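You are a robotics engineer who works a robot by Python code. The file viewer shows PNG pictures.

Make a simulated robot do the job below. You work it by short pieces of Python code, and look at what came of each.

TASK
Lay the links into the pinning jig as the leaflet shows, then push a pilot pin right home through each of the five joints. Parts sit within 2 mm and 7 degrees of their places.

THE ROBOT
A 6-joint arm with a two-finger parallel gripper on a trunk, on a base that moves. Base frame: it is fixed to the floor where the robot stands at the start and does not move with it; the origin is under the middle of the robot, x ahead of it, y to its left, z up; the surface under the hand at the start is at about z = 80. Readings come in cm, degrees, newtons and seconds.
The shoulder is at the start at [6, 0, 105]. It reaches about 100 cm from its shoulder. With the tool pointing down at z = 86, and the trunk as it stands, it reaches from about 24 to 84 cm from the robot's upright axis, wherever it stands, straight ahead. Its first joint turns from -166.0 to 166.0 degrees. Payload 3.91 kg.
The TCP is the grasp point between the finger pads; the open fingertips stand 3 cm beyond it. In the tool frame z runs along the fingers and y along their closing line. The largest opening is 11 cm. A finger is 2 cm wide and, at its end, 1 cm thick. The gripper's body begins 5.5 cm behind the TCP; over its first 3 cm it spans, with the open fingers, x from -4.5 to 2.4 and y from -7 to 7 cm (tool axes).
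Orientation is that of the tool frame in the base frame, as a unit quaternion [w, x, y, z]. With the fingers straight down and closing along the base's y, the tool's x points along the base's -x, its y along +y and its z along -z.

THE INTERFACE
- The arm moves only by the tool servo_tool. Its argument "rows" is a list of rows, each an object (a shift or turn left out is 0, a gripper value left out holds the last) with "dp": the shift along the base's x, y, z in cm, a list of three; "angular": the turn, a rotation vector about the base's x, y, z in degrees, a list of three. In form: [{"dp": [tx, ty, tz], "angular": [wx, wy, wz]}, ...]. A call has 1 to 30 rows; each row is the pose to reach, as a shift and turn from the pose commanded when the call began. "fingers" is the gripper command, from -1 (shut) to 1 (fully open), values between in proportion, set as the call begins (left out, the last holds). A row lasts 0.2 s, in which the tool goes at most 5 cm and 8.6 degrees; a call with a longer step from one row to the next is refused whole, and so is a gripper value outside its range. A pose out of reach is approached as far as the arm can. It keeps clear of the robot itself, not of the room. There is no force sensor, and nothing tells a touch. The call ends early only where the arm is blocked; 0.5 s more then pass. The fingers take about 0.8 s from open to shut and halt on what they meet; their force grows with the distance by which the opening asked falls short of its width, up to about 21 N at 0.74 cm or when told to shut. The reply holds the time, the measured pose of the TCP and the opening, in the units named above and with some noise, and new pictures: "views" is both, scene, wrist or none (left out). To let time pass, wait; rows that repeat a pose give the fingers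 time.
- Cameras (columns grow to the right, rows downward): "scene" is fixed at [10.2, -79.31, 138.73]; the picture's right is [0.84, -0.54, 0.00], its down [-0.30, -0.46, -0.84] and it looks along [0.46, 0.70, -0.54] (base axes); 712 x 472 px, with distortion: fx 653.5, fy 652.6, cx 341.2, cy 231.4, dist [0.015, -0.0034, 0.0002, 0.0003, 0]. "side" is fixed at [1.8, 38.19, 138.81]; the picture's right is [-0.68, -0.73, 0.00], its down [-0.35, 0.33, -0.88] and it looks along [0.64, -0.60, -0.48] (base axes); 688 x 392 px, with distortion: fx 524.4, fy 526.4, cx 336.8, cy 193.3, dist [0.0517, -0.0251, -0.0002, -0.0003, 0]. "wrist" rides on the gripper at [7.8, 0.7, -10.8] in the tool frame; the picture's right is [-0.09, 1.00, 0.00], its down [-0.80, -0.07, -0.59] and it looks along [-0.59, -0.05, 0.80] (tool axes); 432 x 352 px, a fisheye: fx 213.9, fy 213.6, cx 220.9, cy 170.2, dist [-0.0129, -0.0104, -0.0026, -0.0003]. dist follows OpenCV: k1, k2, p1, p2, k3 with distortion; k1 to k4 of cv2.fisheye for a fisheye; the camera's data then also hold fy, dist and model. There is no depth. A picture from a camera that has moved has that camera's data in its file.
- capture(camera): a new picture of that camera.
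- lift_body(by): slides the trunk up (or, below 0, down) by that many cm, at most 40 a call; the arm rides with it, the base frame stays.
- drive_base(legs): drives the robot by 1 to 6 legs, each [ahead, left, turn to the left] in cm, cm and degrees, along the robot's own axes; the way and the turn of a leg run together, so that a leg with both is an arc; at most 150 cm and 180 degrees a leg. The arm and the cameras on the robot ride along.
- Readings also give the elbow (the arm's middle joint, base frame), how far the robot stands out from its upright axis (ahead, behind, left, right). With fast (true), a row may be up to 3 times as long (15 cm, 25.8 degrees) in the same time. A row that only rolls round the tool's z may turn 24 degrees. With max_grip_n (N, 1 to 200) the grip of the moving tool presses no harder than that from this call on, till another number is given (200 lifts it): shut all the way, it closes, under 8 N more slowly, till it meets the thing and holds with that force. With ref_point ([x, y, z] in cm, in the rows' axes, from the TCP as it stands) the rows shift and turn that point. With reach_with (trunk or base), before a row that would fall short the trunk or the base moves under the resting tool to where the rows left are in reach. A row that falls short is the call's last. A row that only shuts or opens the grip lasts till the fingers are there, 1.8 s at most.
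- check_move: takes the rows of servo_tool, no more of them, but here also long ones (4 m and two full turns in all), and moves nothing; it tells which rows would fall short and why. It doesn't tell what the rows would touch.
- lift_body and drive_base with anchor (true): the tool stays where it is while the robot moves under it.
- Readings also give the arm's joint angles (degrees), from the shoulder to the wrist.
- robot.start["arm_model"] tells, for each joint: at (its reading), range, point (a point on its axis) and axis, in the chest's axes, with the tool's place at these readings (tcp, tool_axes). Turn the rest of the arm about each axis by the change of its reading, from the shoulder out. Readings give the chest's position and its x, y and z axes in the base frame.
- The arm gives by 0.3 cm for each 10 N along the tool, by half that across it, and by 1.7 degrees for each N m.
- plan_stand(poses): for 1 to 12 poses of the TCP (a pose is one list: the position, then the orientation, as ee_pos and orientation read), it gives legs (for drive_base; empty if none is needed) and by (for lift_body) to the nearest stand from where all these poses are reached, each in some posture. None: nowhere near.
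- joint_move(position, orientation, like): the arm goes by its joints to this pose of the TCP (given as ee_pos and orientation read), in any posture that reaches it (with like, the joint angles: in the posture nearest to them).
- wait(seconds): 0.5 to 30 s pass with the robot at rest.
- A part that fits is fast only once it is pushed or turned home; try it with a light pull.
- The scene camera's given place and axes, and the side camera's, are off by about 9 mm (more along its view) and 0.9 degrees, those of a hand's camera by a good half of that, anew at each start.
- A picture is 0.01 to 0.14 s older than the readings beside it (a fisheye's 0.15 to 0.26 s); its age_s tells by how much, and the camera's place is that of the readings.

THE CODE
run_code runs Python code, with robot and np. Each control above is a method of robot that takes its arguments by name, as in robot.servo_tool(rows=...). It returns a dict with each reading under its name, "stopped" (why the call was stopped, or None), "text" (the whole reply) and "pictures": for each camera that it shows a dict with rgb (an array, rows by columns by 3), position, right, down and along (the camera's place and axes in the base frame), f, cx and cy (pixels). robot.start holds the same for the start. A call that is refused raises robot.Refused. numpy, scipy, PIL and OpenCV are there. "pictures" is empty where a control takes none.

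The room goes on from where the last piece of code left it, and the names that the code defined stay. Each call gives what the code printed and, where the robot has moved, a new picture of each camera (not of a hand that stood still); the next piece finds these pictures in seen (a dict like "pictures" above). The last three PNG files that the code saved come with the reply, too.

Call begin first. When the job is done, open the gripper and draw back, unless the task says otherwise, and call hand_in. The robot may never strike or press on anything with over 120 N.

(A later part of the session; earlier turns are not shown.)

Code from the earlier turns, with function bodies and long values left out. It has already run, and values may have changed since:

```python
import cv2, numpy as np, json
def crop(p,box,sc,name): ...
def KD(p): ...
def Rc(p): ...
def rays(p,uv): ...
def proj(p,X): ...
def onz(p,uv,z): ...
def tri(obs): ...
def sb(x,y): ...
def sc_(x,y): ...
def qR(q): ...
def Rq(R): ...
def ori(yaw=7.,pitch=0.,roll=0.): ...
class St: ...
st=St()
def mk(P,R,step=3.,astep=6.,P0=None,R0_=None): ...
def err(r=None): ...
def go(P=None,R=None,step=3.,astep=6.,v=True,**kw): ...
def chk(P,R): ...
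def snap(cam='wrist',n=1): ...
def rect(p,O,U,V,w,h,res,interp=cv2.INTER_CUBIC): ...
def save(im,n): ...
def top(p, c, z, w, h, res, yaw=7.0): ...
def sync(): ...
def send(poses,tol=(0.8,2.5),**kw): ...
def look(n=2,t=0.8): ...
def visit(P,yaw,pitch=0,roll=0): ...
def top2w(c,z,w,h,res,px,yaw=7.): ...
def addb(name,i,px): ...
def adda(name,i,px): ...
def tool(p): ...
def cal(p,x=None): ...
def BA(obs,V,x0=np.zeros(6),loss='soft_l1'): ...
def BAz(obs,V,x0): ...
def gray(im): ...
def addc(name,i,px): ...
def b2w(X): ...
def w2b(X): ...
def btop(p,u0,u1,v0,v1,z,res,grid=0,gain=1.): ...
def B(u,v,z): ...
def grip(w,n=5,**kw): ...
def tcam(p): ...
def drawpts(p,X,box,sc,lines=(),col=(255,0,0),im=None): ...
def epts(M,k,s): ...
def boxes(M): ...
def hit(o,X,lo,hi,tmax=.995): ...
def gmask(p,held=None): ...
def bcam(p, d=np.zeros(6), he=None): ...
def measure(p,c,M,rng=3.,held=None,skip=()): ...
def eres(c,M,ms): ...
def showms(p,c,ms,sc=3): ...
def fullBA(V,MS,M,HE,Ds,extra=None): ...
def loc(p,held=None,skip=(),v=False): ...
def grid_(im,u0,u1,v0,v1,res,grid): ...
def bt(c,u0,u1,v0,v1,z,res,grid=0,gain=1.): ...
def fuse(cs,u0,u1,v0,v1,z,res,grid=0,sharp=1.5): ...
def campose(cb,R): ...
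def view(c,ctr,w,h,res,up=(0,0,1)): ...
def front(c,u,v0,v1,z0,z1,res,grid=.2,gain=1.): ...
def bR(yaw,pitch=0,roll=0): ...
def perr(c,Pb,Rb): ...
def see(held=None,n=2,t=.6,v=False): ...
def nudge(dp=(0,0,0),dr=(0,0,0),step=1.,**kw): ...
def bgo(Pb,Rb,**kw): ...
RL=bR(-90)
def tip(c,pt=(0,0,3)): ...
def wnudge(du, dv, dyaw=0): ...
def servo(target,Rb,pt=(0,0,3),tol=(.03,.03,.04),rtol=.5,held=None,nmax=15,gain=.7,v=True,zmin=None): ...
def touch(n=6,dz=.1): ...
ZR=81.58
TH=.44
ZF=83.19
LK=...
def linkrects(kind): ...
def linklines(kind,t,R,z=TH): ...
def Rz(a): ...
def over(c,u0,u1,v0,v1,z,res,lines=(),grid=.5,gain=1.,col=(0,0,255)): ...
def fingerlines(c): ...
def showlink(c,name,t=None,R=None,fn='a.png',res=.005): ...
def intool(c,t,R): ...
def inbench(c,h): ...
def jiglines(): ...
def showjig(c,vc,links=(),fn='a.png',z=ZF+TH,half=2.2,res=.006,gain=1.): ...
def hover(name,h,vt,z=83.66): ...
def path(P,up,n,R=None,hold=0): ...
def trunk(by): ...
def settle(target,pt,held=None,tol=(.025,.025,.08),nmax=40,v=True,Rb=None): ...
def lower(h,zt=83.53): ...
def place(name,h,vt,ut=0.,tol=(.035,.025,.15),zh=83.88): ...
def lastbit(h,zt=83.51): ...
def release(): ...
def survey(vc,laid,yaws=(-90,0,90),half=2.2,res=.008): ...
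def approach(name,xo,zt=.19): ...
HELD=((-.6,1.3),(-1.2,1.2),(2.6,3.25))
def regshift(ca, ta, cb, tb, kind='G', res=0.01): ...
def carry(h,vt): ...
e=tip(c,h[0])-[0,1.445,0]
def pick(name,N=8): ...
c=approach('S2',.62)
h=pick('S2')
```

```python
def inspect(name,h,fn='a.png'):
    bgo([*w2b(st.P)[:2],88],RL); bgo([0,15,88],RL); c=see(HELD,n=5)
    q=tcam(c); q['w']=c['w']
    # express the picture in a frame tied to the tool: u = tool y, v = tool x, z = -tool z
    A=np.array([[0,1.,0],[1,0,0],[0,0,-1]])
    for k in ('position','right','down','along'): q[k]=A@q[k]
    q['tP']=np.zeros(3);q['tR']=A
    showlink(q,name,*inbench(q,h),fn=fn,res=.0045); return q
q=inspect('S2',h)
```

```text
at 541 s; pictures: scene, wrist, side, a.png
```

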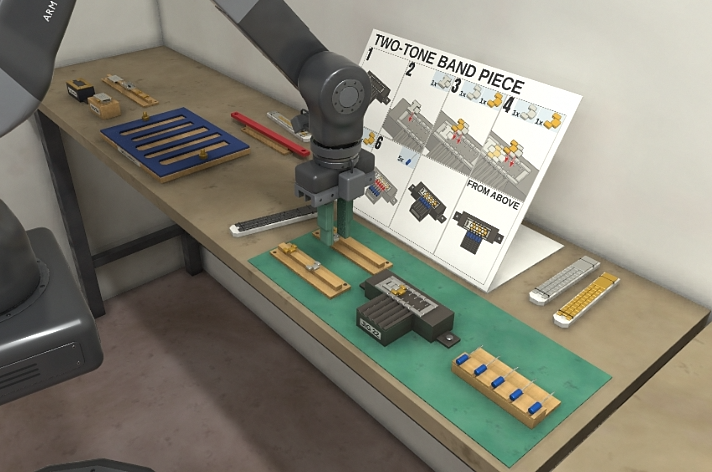

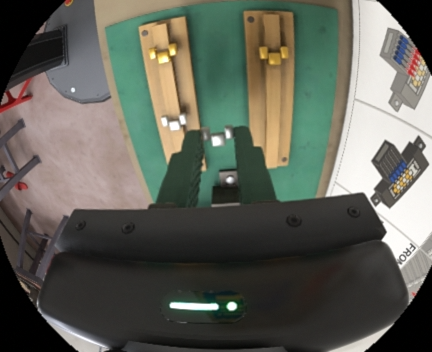

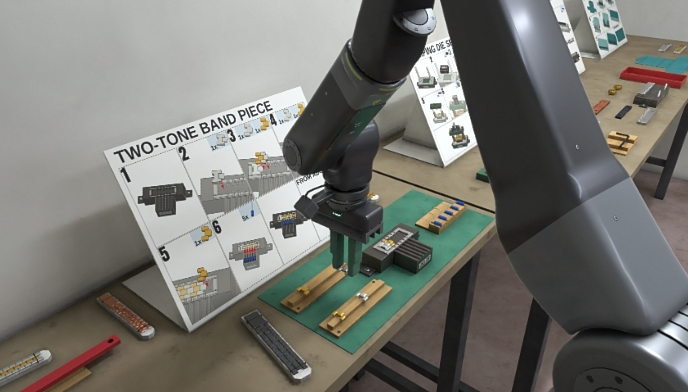

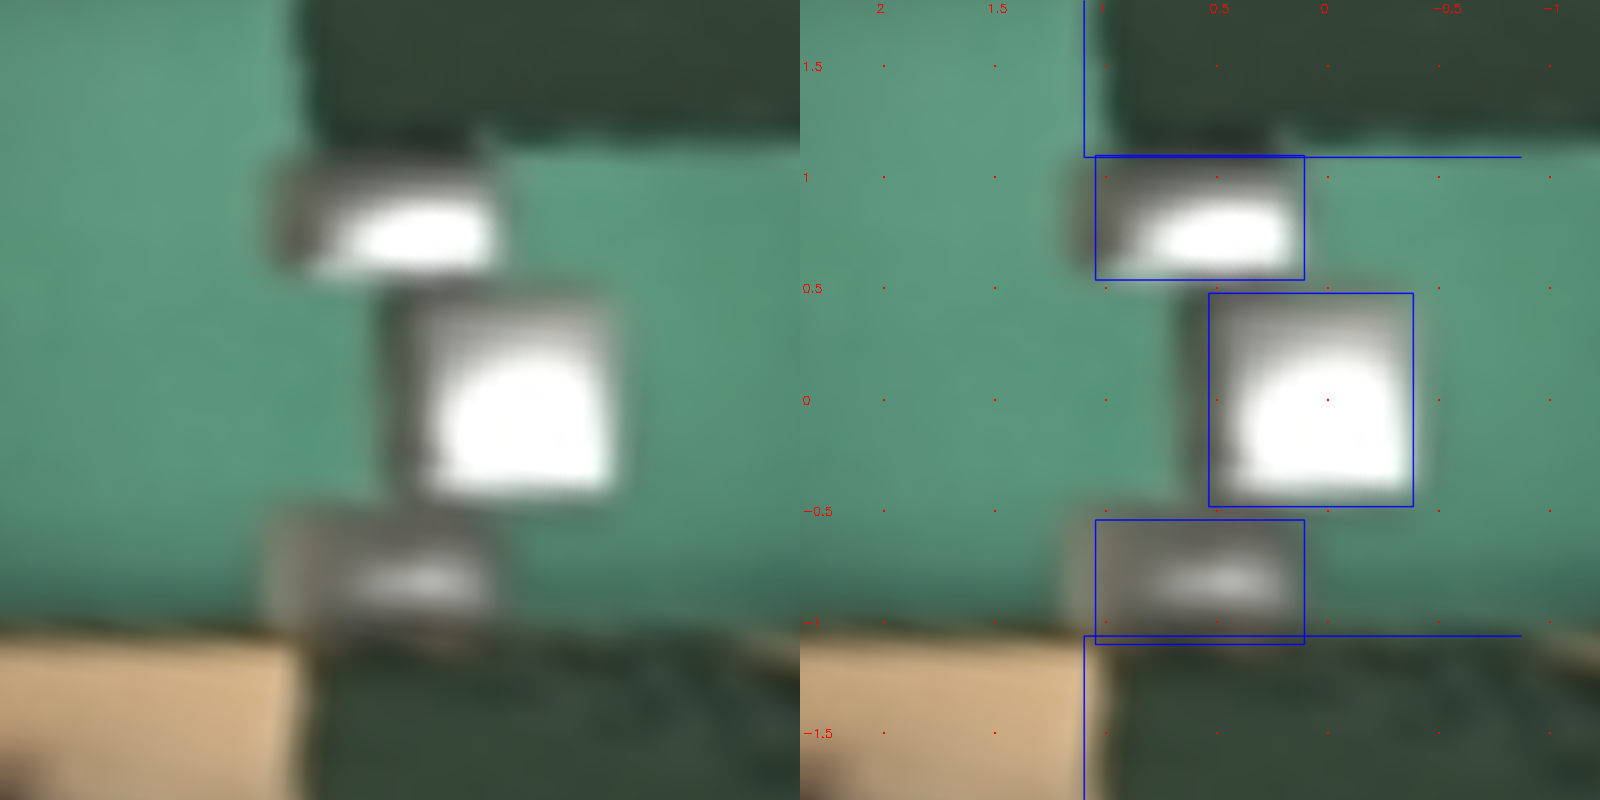

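```python
LAID=[('E',2.44),('G',1.44)]
def layin(name,h,vt,yaws=(-90,90)):
    carry(h,vt); c=place(name,h,vt); e=tip(c,h[0])-[0,vt,0]
    if abs(e[0])<.055 and abs(e[1])<.04 and tip(c)[2]<83.65:
        lastbit(h); c=release(); LAID.append((name[0],round(vt-.005,2)))
        nudge((0,0,1.5)); grip(6); return survey(vt+.8,LAID,yaws=yaws,half=2.6,res=.0075)
    print('not released')
h[0][1]=.01
cs=layin('S2',h,.445)
```

```text
servo 1 pt [ 0.007  0.506 84.235] e [-0.007 -0.061 -0.085] rot [-0.164  0.045 -0.125] mad 0.13 w 2.19
settle 10 pt [ 0.022  0.468 83.937] e [-0.022 -0.023 -0.057] sd [0.055 0.058 0.136] mad 0.11 w 2.19 rot [-0.109  0.08  -0.142]
link [ 0.024  0.429 83.304] tips [ 0.015 -0.151 83.524] w 2.19
open 3.36 [ 0.036 -0.127 83.49 ]
at 576 s; pictures: scene, wrist, side, a.png, b.png
```

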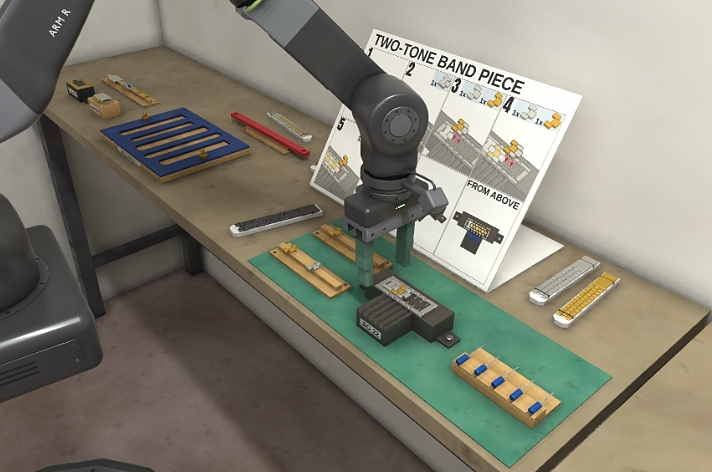

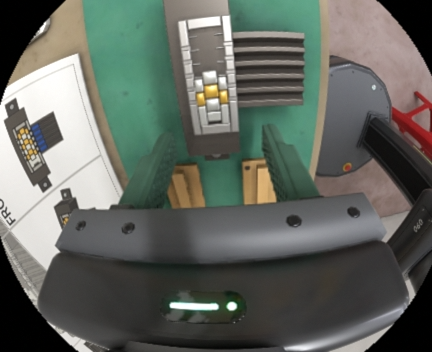

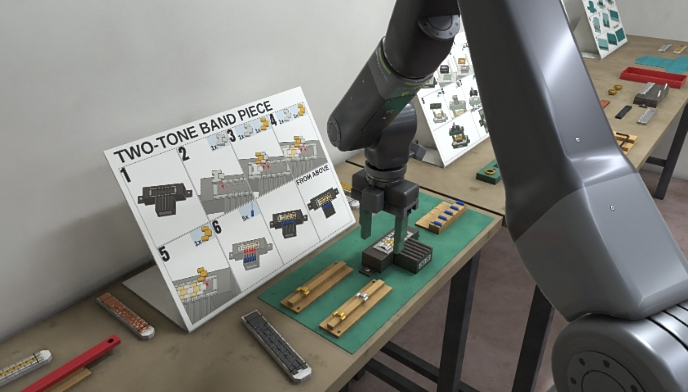

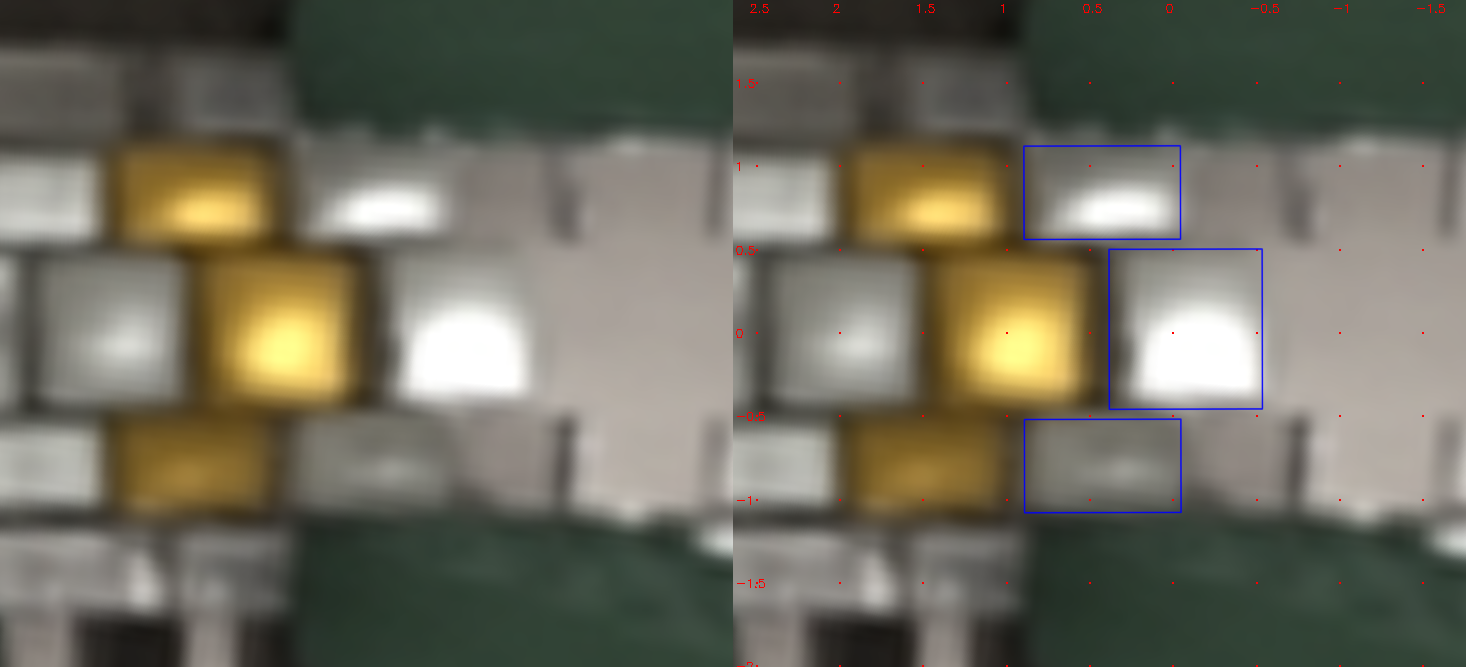

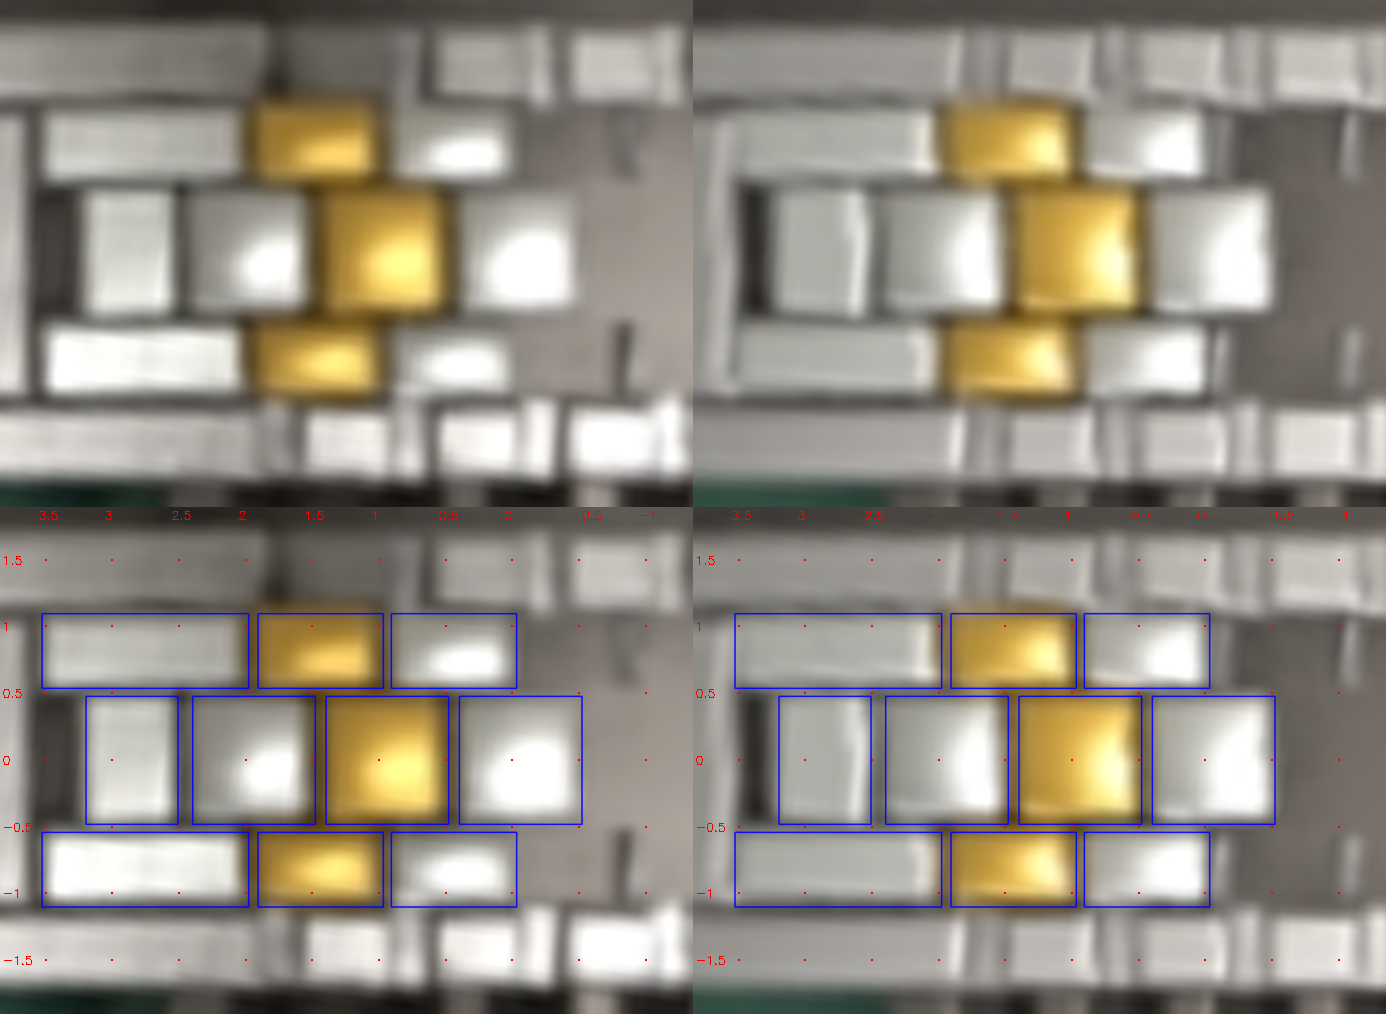

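```python
LK['G2']=(4.48,20.37,2.)
c=approach('G2',.6); h=pick('G2'); q=inspect('G2',h,'b.png')
```

```text
servo 1 pt [ 4.494 19.885 82.576] e [ 0.007 -0.115  0.024] rot [-0.136  0.003  0.099] mad 0.11 w 3.04
settle 0 pt [ 4.447 19.721 81.682] e [0.054 0.05  0.088] sd [0. 0. 0.] mad 0.10 w 3.04 rot [-0.228  0.02   0.143]
tips [ 4.456 19.738 81.766] want [ 4.501 19.77   0.   ]
closed 2.17 [ 4.474 19.713 81.796] [ 0.018 -0.025  0.03 ]
in tool [0.656 0.    3.218]
lifted 2.17 [ 4.52  19.682 84.584]
shift (np.float64(0.02), np.float64(-0.05), 0.9752674102783203)
in tool [0.616 0.    3.218]
at 602 s; pictures: scene, wrist, side, a.png, b.png
```

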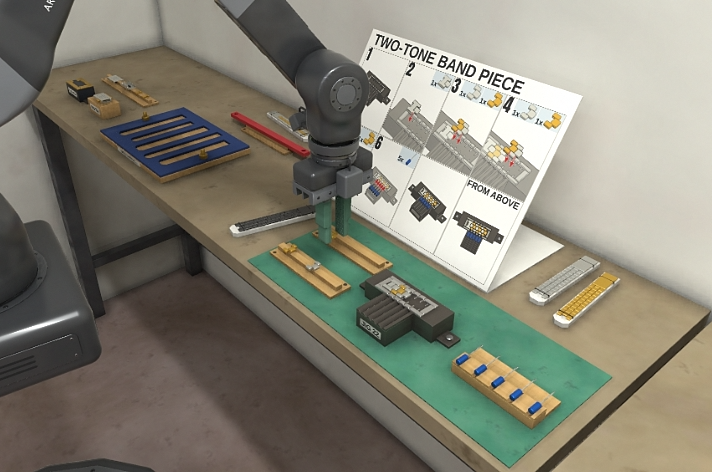

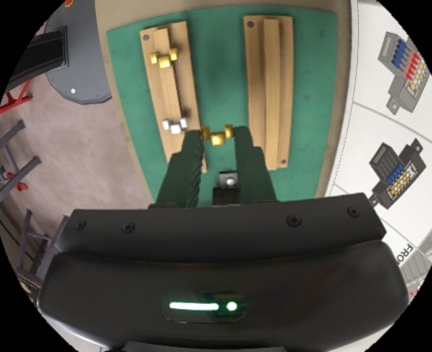

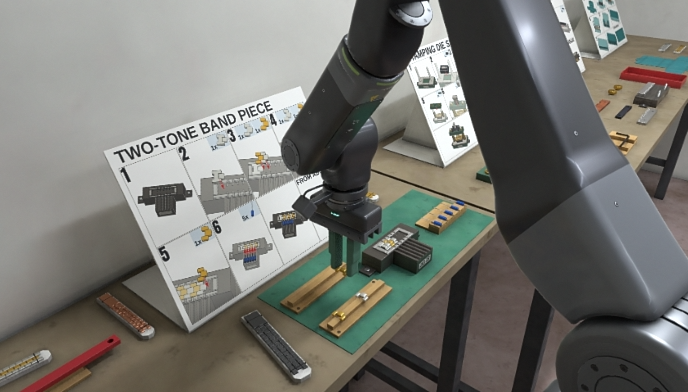

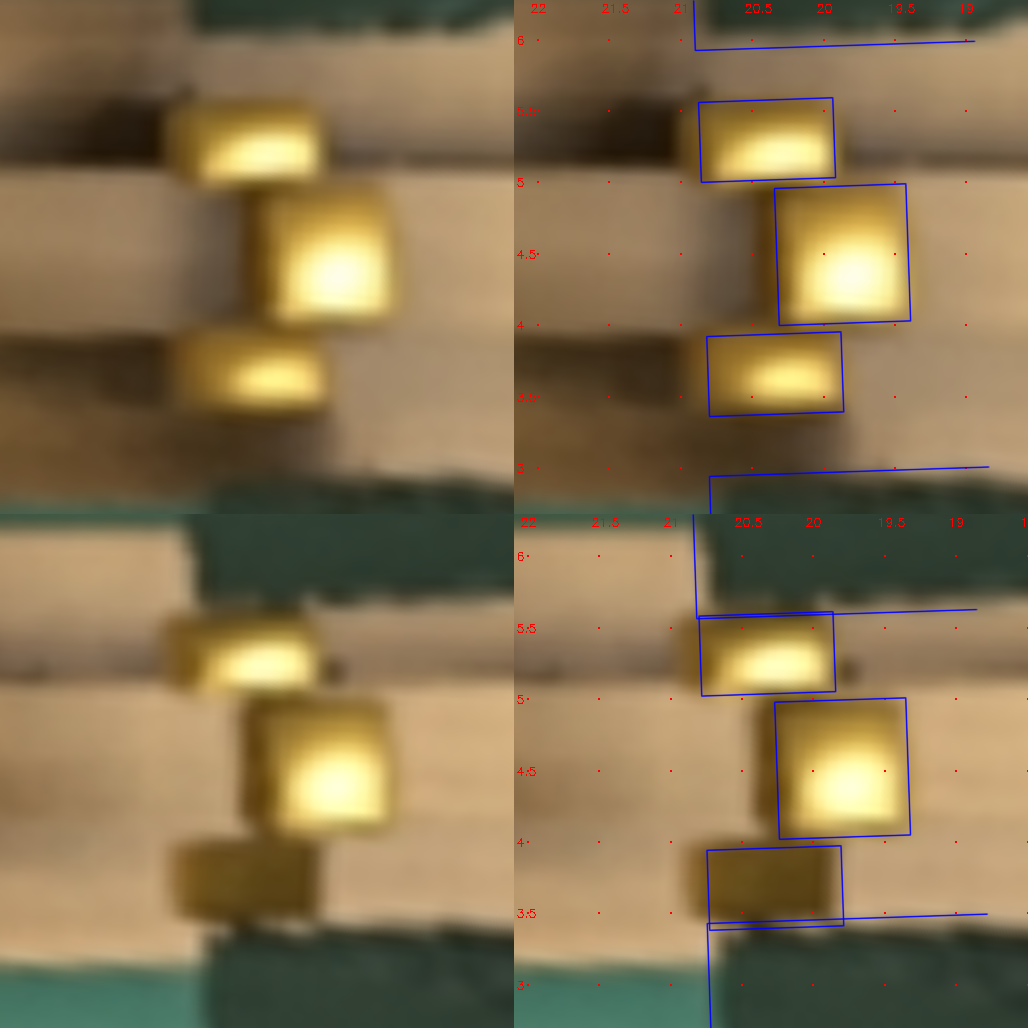

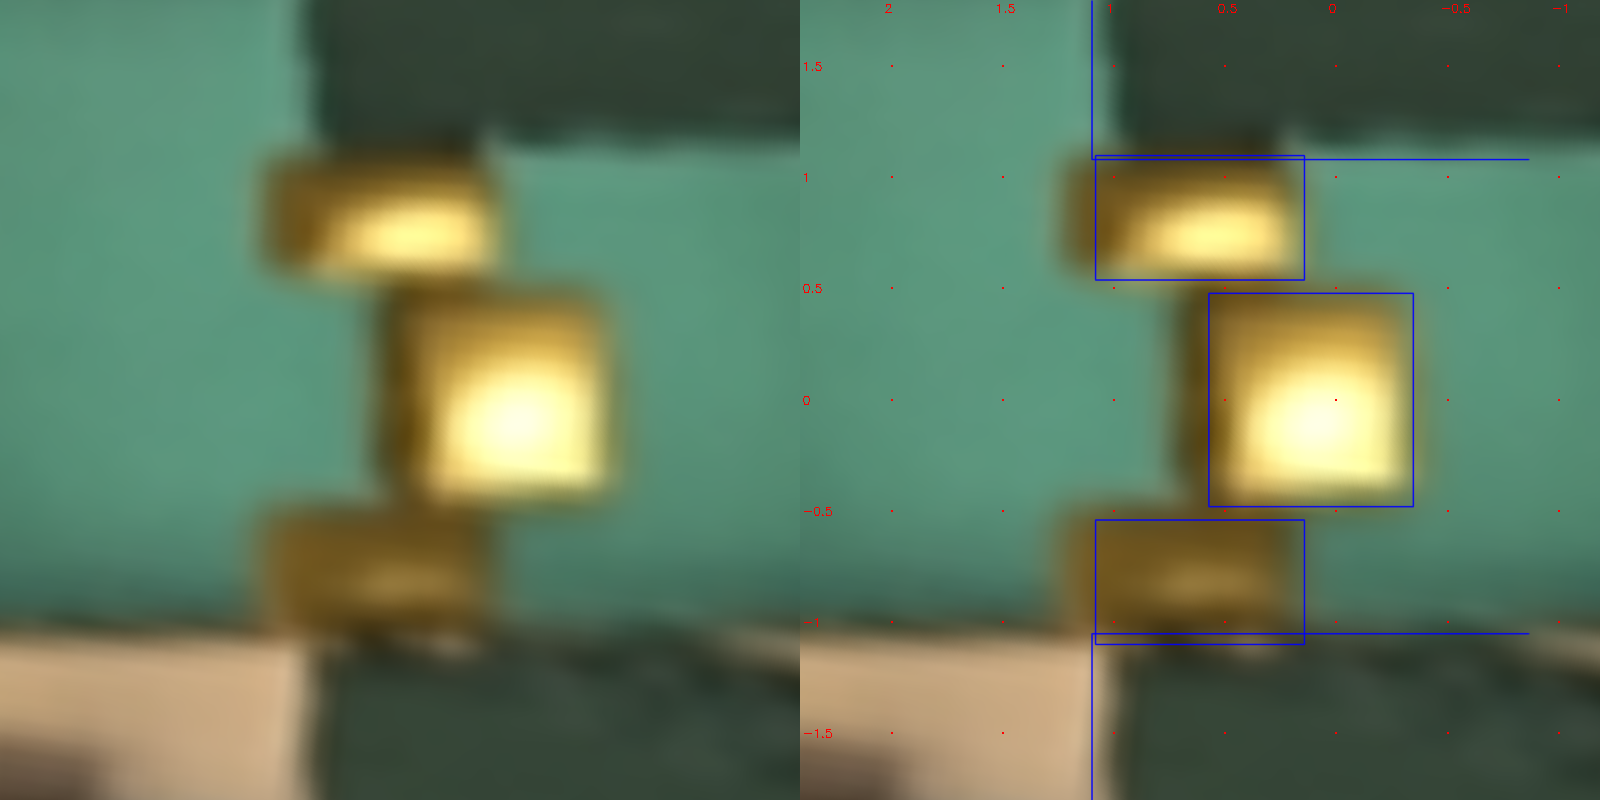

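```python
h[0][0]=.63;h[0][1]=.012
cs=layin('G2',h,-.555)
```

```text
servo 1 pt [ 0.036 -0.554 84.196] e [-0.036 -0.001 -0.046] rot [-0.207 -0.076 -0.1  ] mad 0.13 w 2.17
settle 4 pt [-0.01  -0.533 83.959] e [ 0.01  -0.022 -0.079] sd [0.022 0.035 0.118] mad 0.17 w 2.17 rot [-0.223 -0.059 -0.048]
link [-0.015 -0.545 83.323] tips [-0.026 -1.176 83.538] w 2.17
open 2.86 [-0.032 -1.199 83.549]
at 629 s; pictures: scene, wrist, side, a.png, b.png
```

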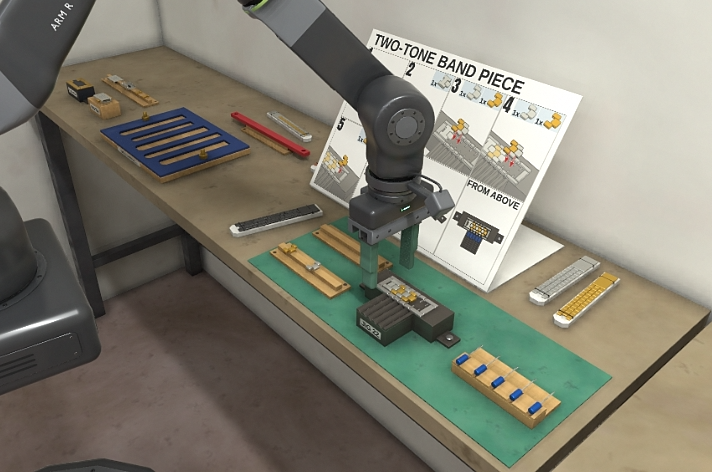

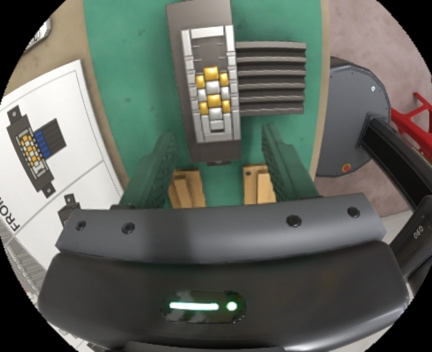

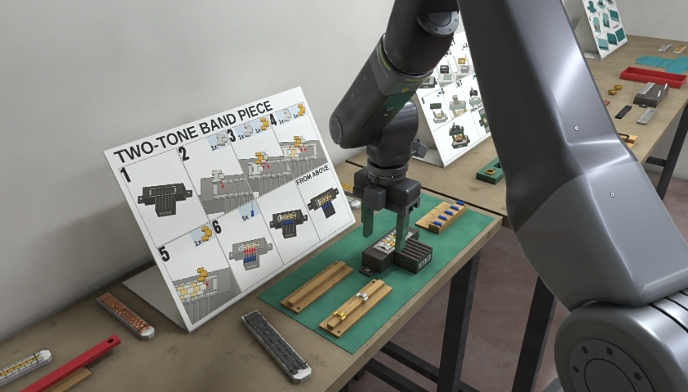

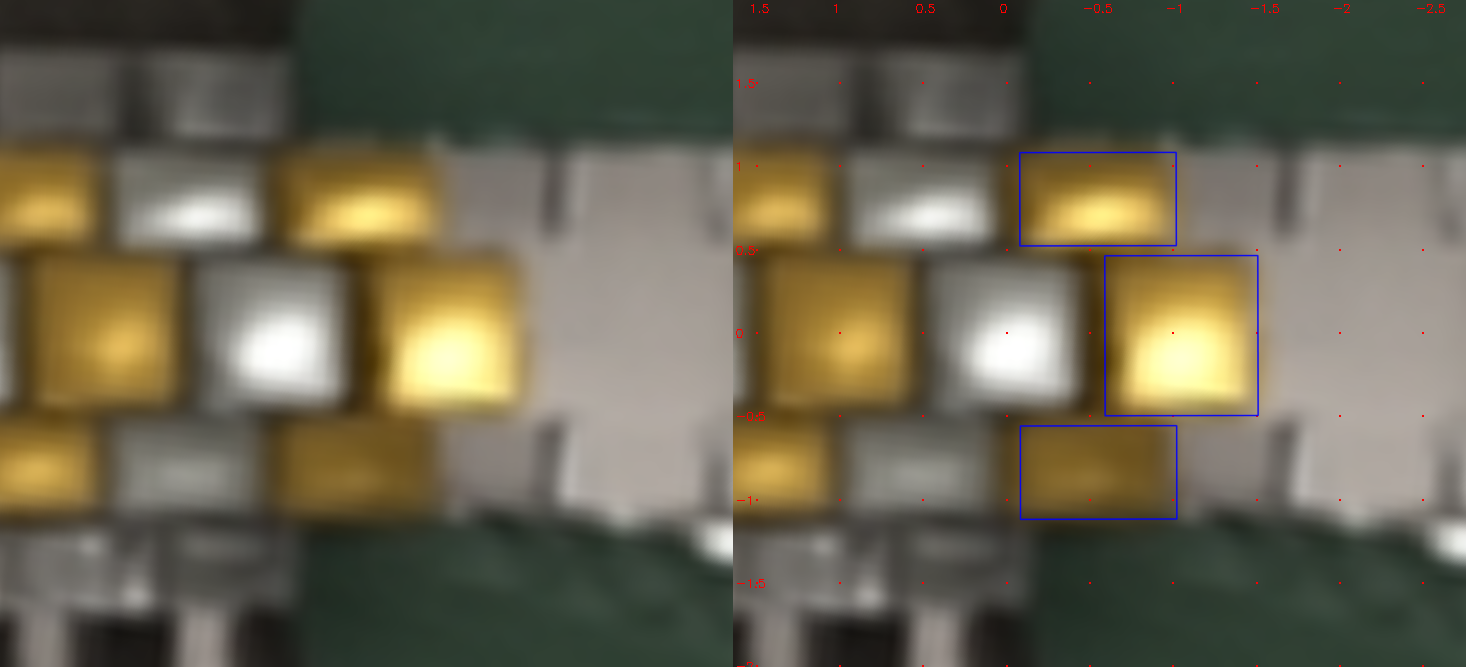

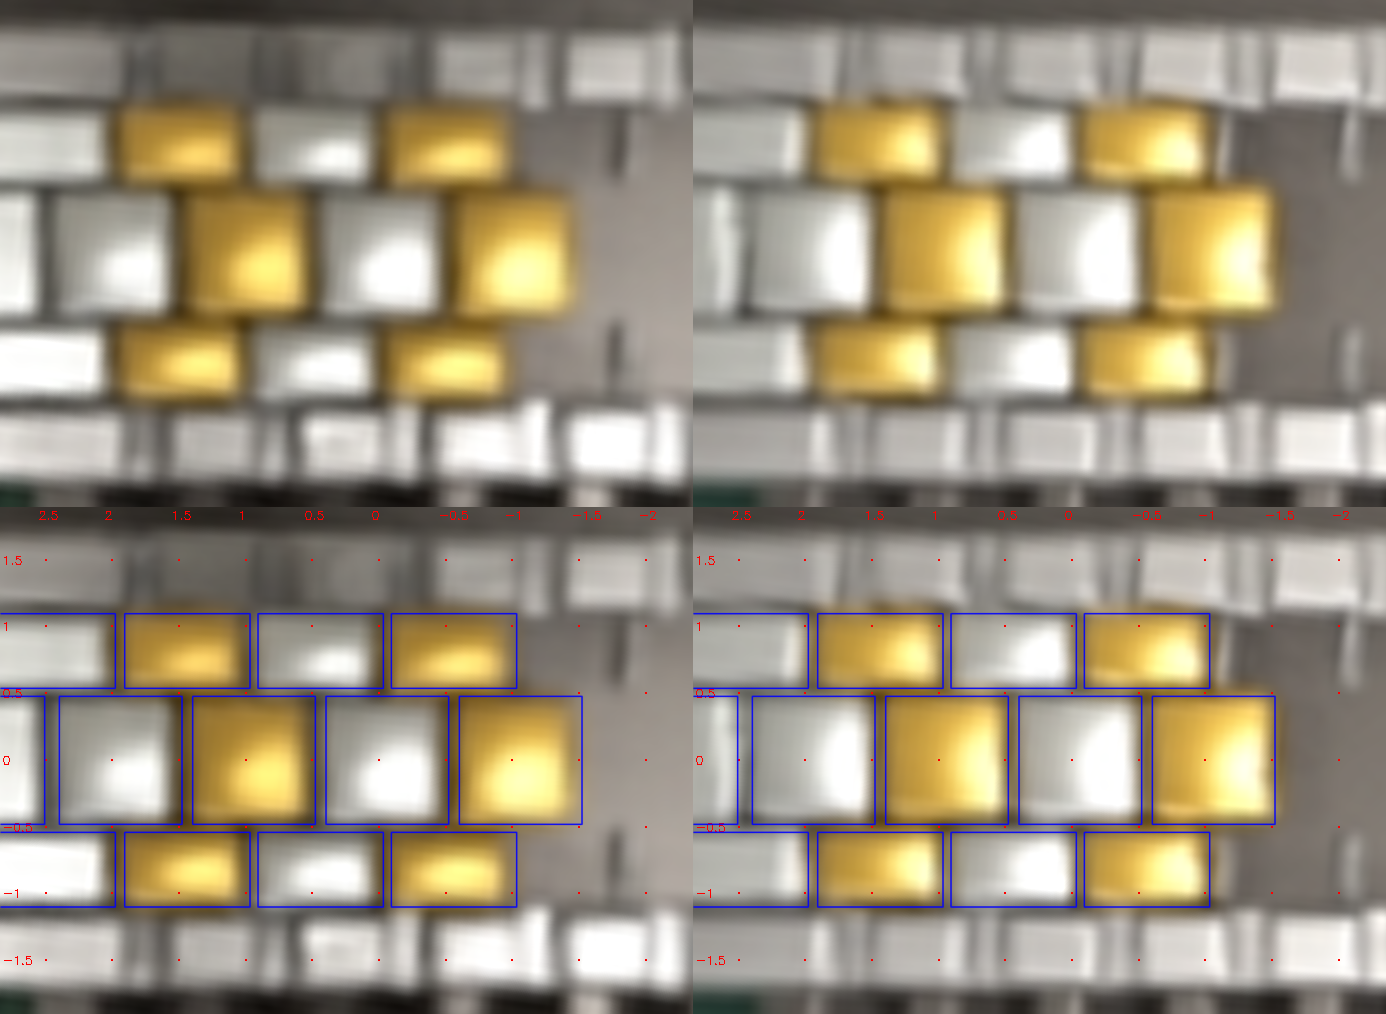

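```python
c=approach('S1',.6); h=pick('S1'); q=inspect('S1',h,'b.png')
```

```text
servo 1 pt [-3.997 14.675 82.568] e [0.017 0.025 0.032] rot [-0.21  -0.19  -0.081] mad 0.16 w 3.04
settle 0 pt [-4.032 14.669 81.762] e [0.052 0.031 0.008] sd [0. 0. 0.] mad 0.18 w 3.04 rot [-0.216 -0.238 -0.117]
tips [-4.031 14.668 81.764] want [-3.98 14.7   0.  ]
closed 2.17 [-4.035 14.68  81.722] [-0.003  0.012 -0.042]
in tool [0.619 0.    3.145]
lifted 2.17 [-4.021 14.702 84.478]
shift (np.float64(0.03), np.float64(0.0), 0.9682690501213074)
in tool [0.619 0.    3.145]
at 653 s; pictures: scene, wrist, side, a.png, b.png
```

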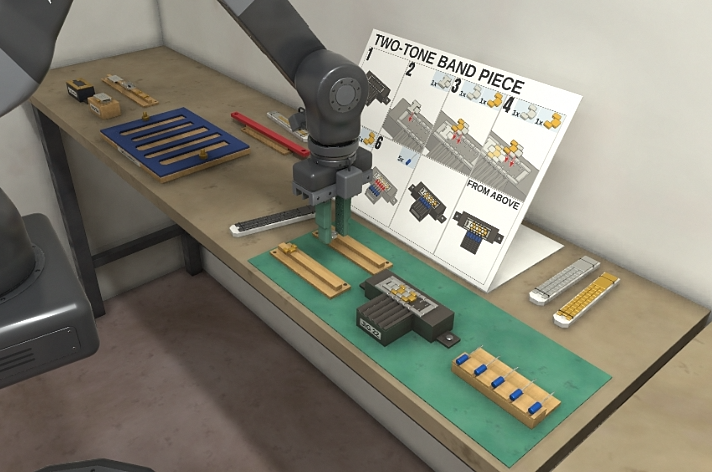

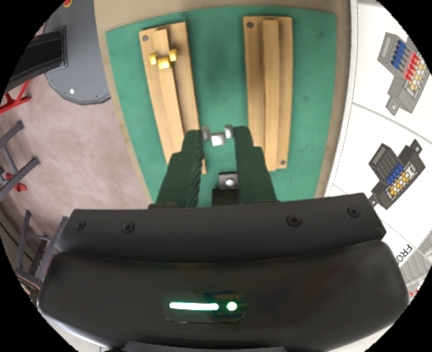

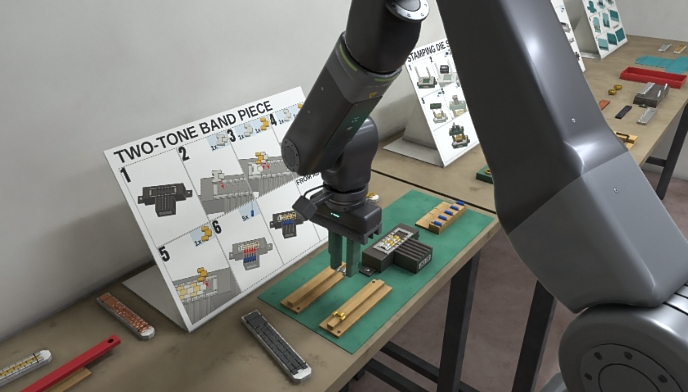

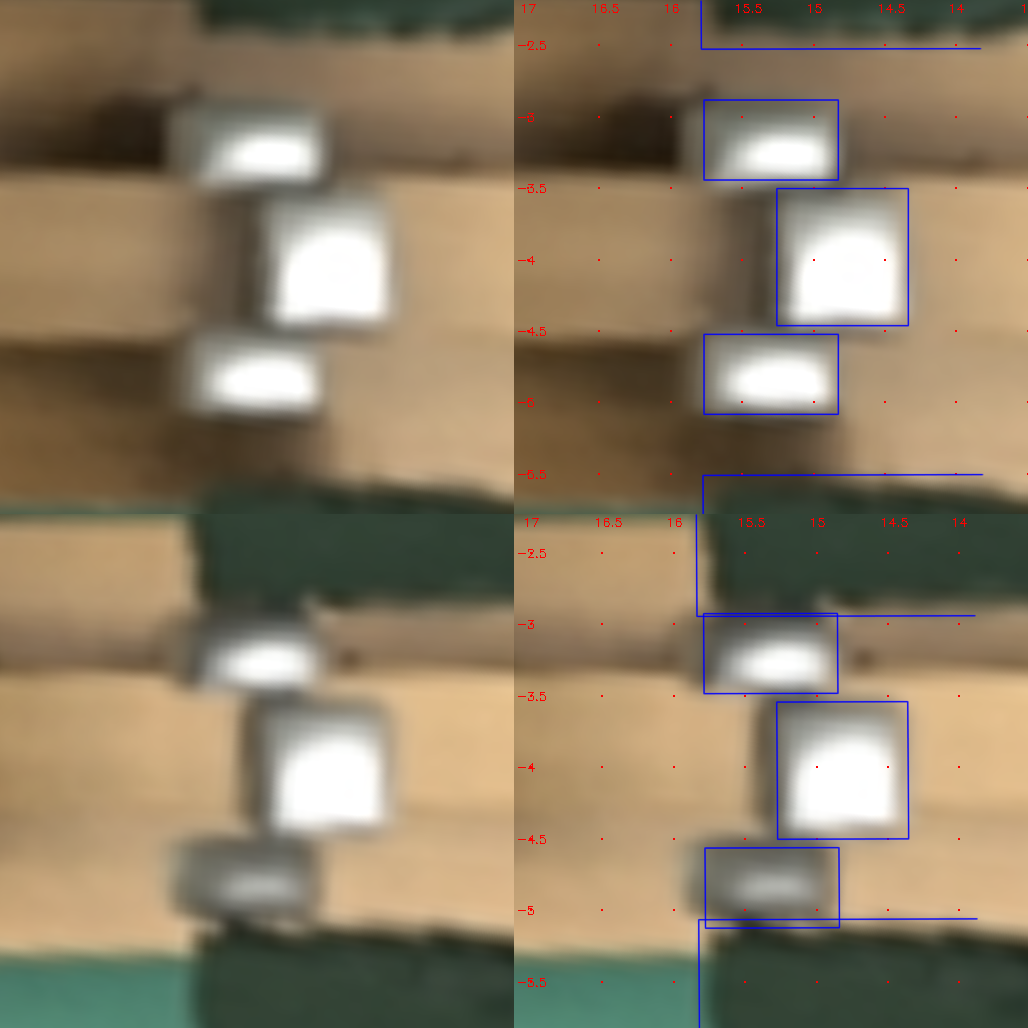

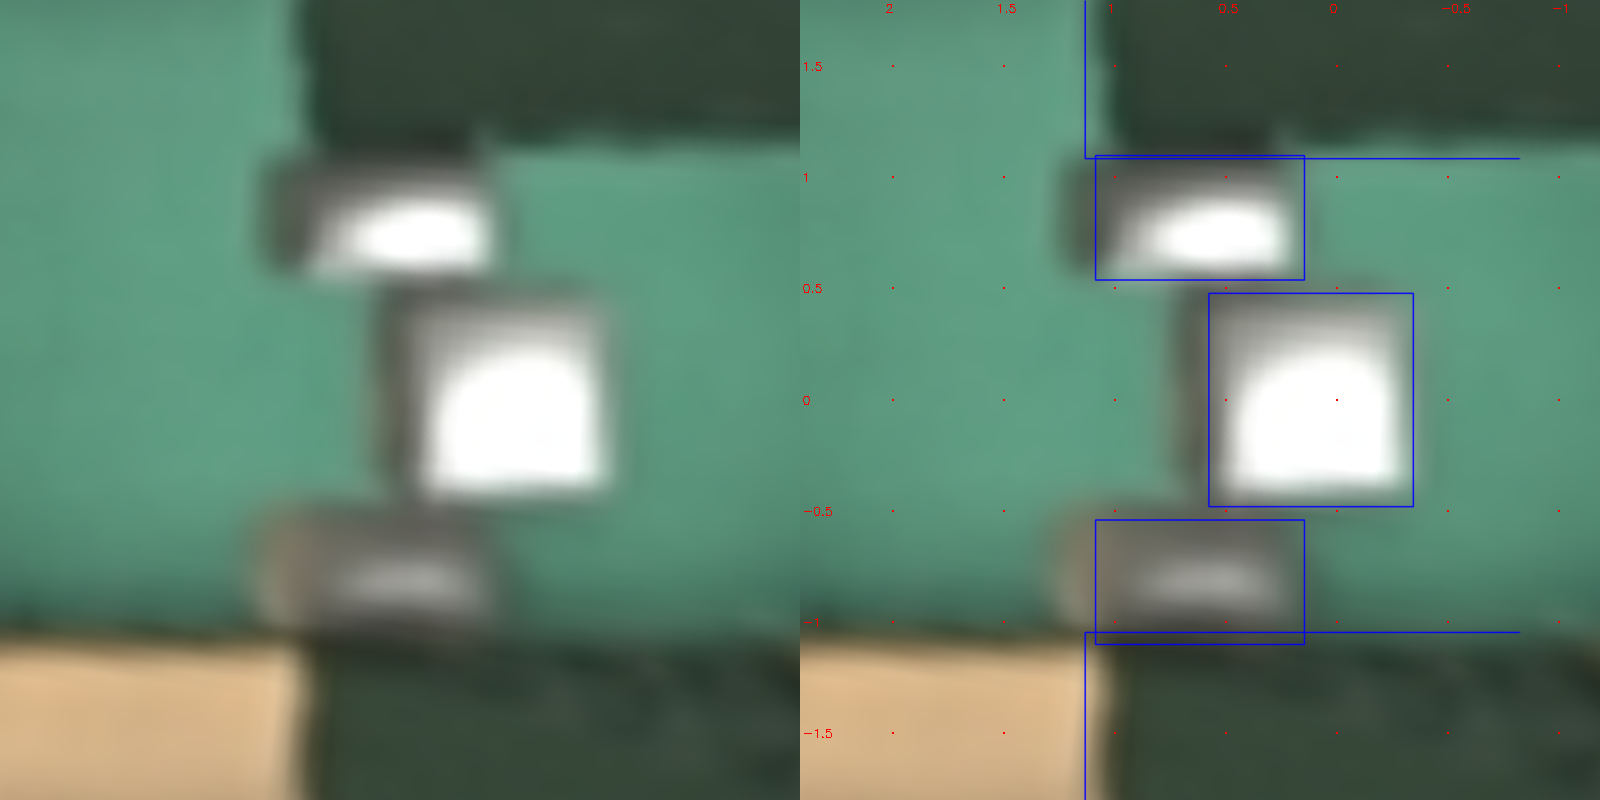

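```python
h[0][0]=.64;h[0][1]=.015
cs=layin('S1',h,-1.555)
```

```text
servo 2 pt [ 0.001 -1.46  84.072] e [-0.001 -0.095  0.078] rot [-0.302  0.185 -0.189] mad 0.16 w 2.18
settle 3 pt [-0.011 -1.574 83.804] e [0.011 0.019 0.076] sd [0.032 0.077 0.098] mad 0.20 w 2.18 rot [-0.364  0.212 -0.199]
link [-0.005 -1.566 83.41 ] tips [-0.018 -2.207 83.551] w 2.18
link [-0.007 -1.548 83.412] tips [-0.02  -2.189 83.553]
link [-0.016 -1.599 83.35 ] tips [-0.029 -2.24  83.492]
open 2.85 [-0.035 -2.263 83.5  ]
at 682 s; pictures: scene, wrist, side, a.png, b.png
```

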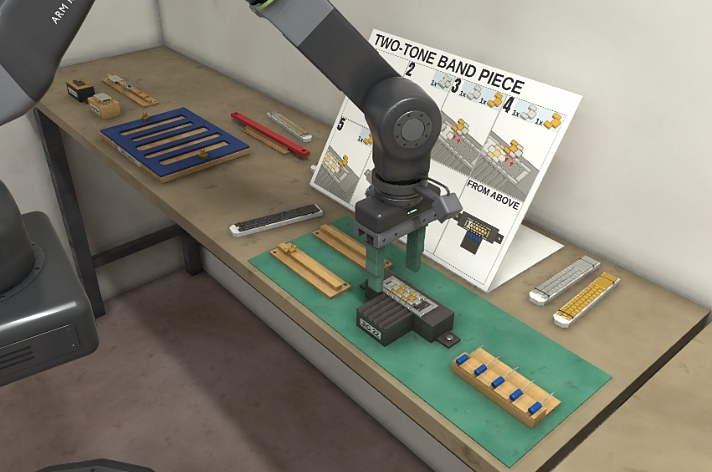

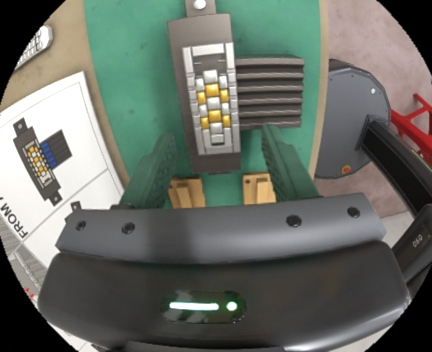

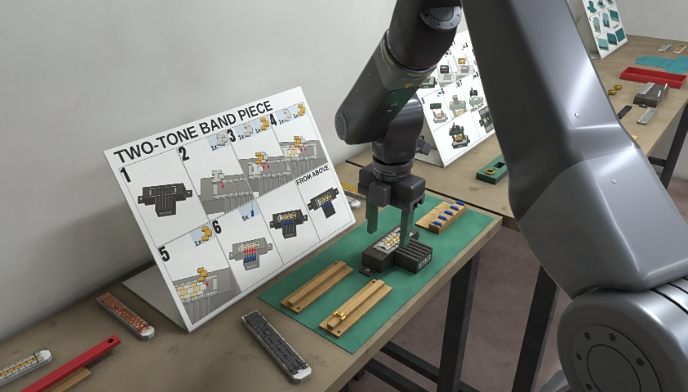

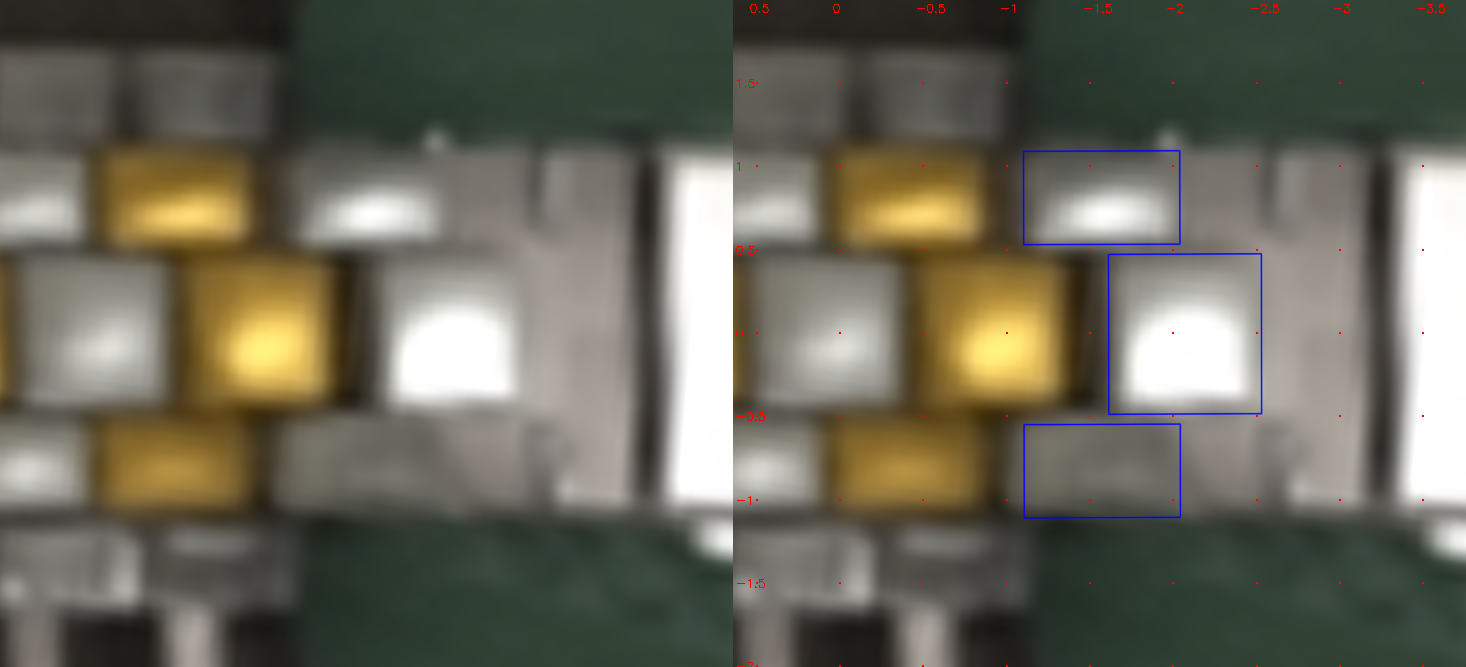

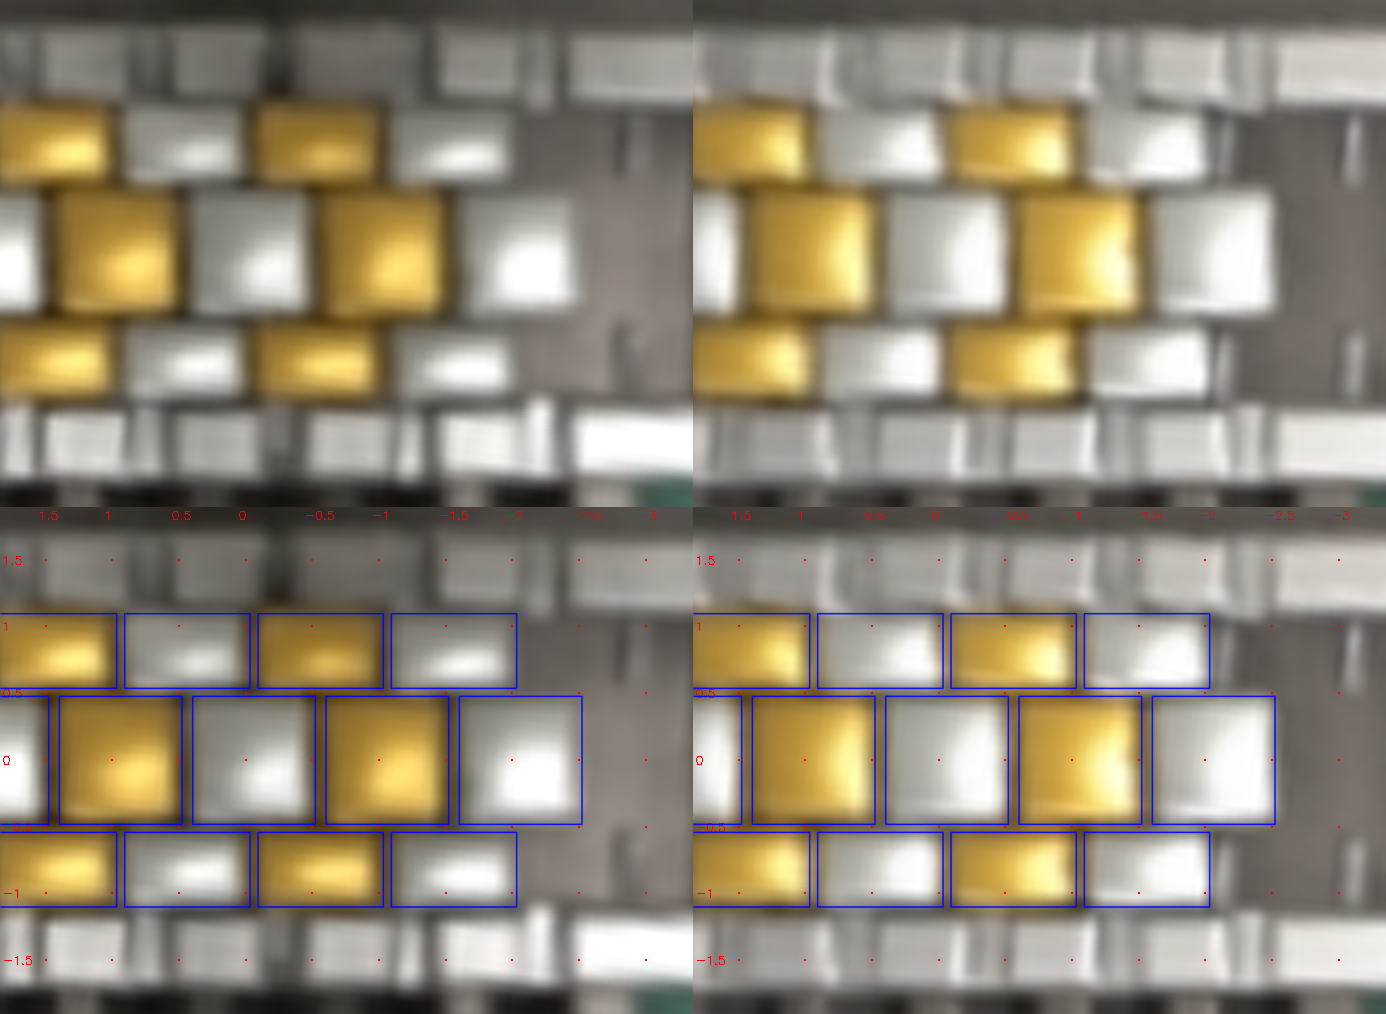

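```python
c=approach('G3',.6); h=pick('G3'); q=inspect('G3',h,'b.png'); print(st.r['trunk travel left (down, up)'],st.r['joint angles'])
```

```text
servo 1 pt [-3.922 20.57  82.455] e [0.022 0.08  0.145] rot [-0.001 -0.084  0.166] mad 0.17 w 3.01
settle 3 pt [-3.874 20.675 81.729] e [-0.026 -0.025  0.041] sd [0.05  0.06  0.039] mad 0.16 w 3.01 rot [ 0.037 -0.141  0.133]
tips [-3.912 20.656 81.702] want [-3.9  20.65  0.  ]
closed 2.19 [-3.888 20.677 81.692] [ 0.024  0.021 -0.01 ]
in tool [0.573 0.    3.115]
lifted 2.19 [-3.834 20.596 84.467]
shift (np.float64(0.03), np.float64(0.0), 0.9810686707496643)
in tool [0.573 0.    3.115]
[-51.3, 2.7] [4.8, 50.2, 0.0, 93.6, 0.3, 36.4, 76.8]
at 716 s; pictures: scene, wrist, side, a.png, b.png
```

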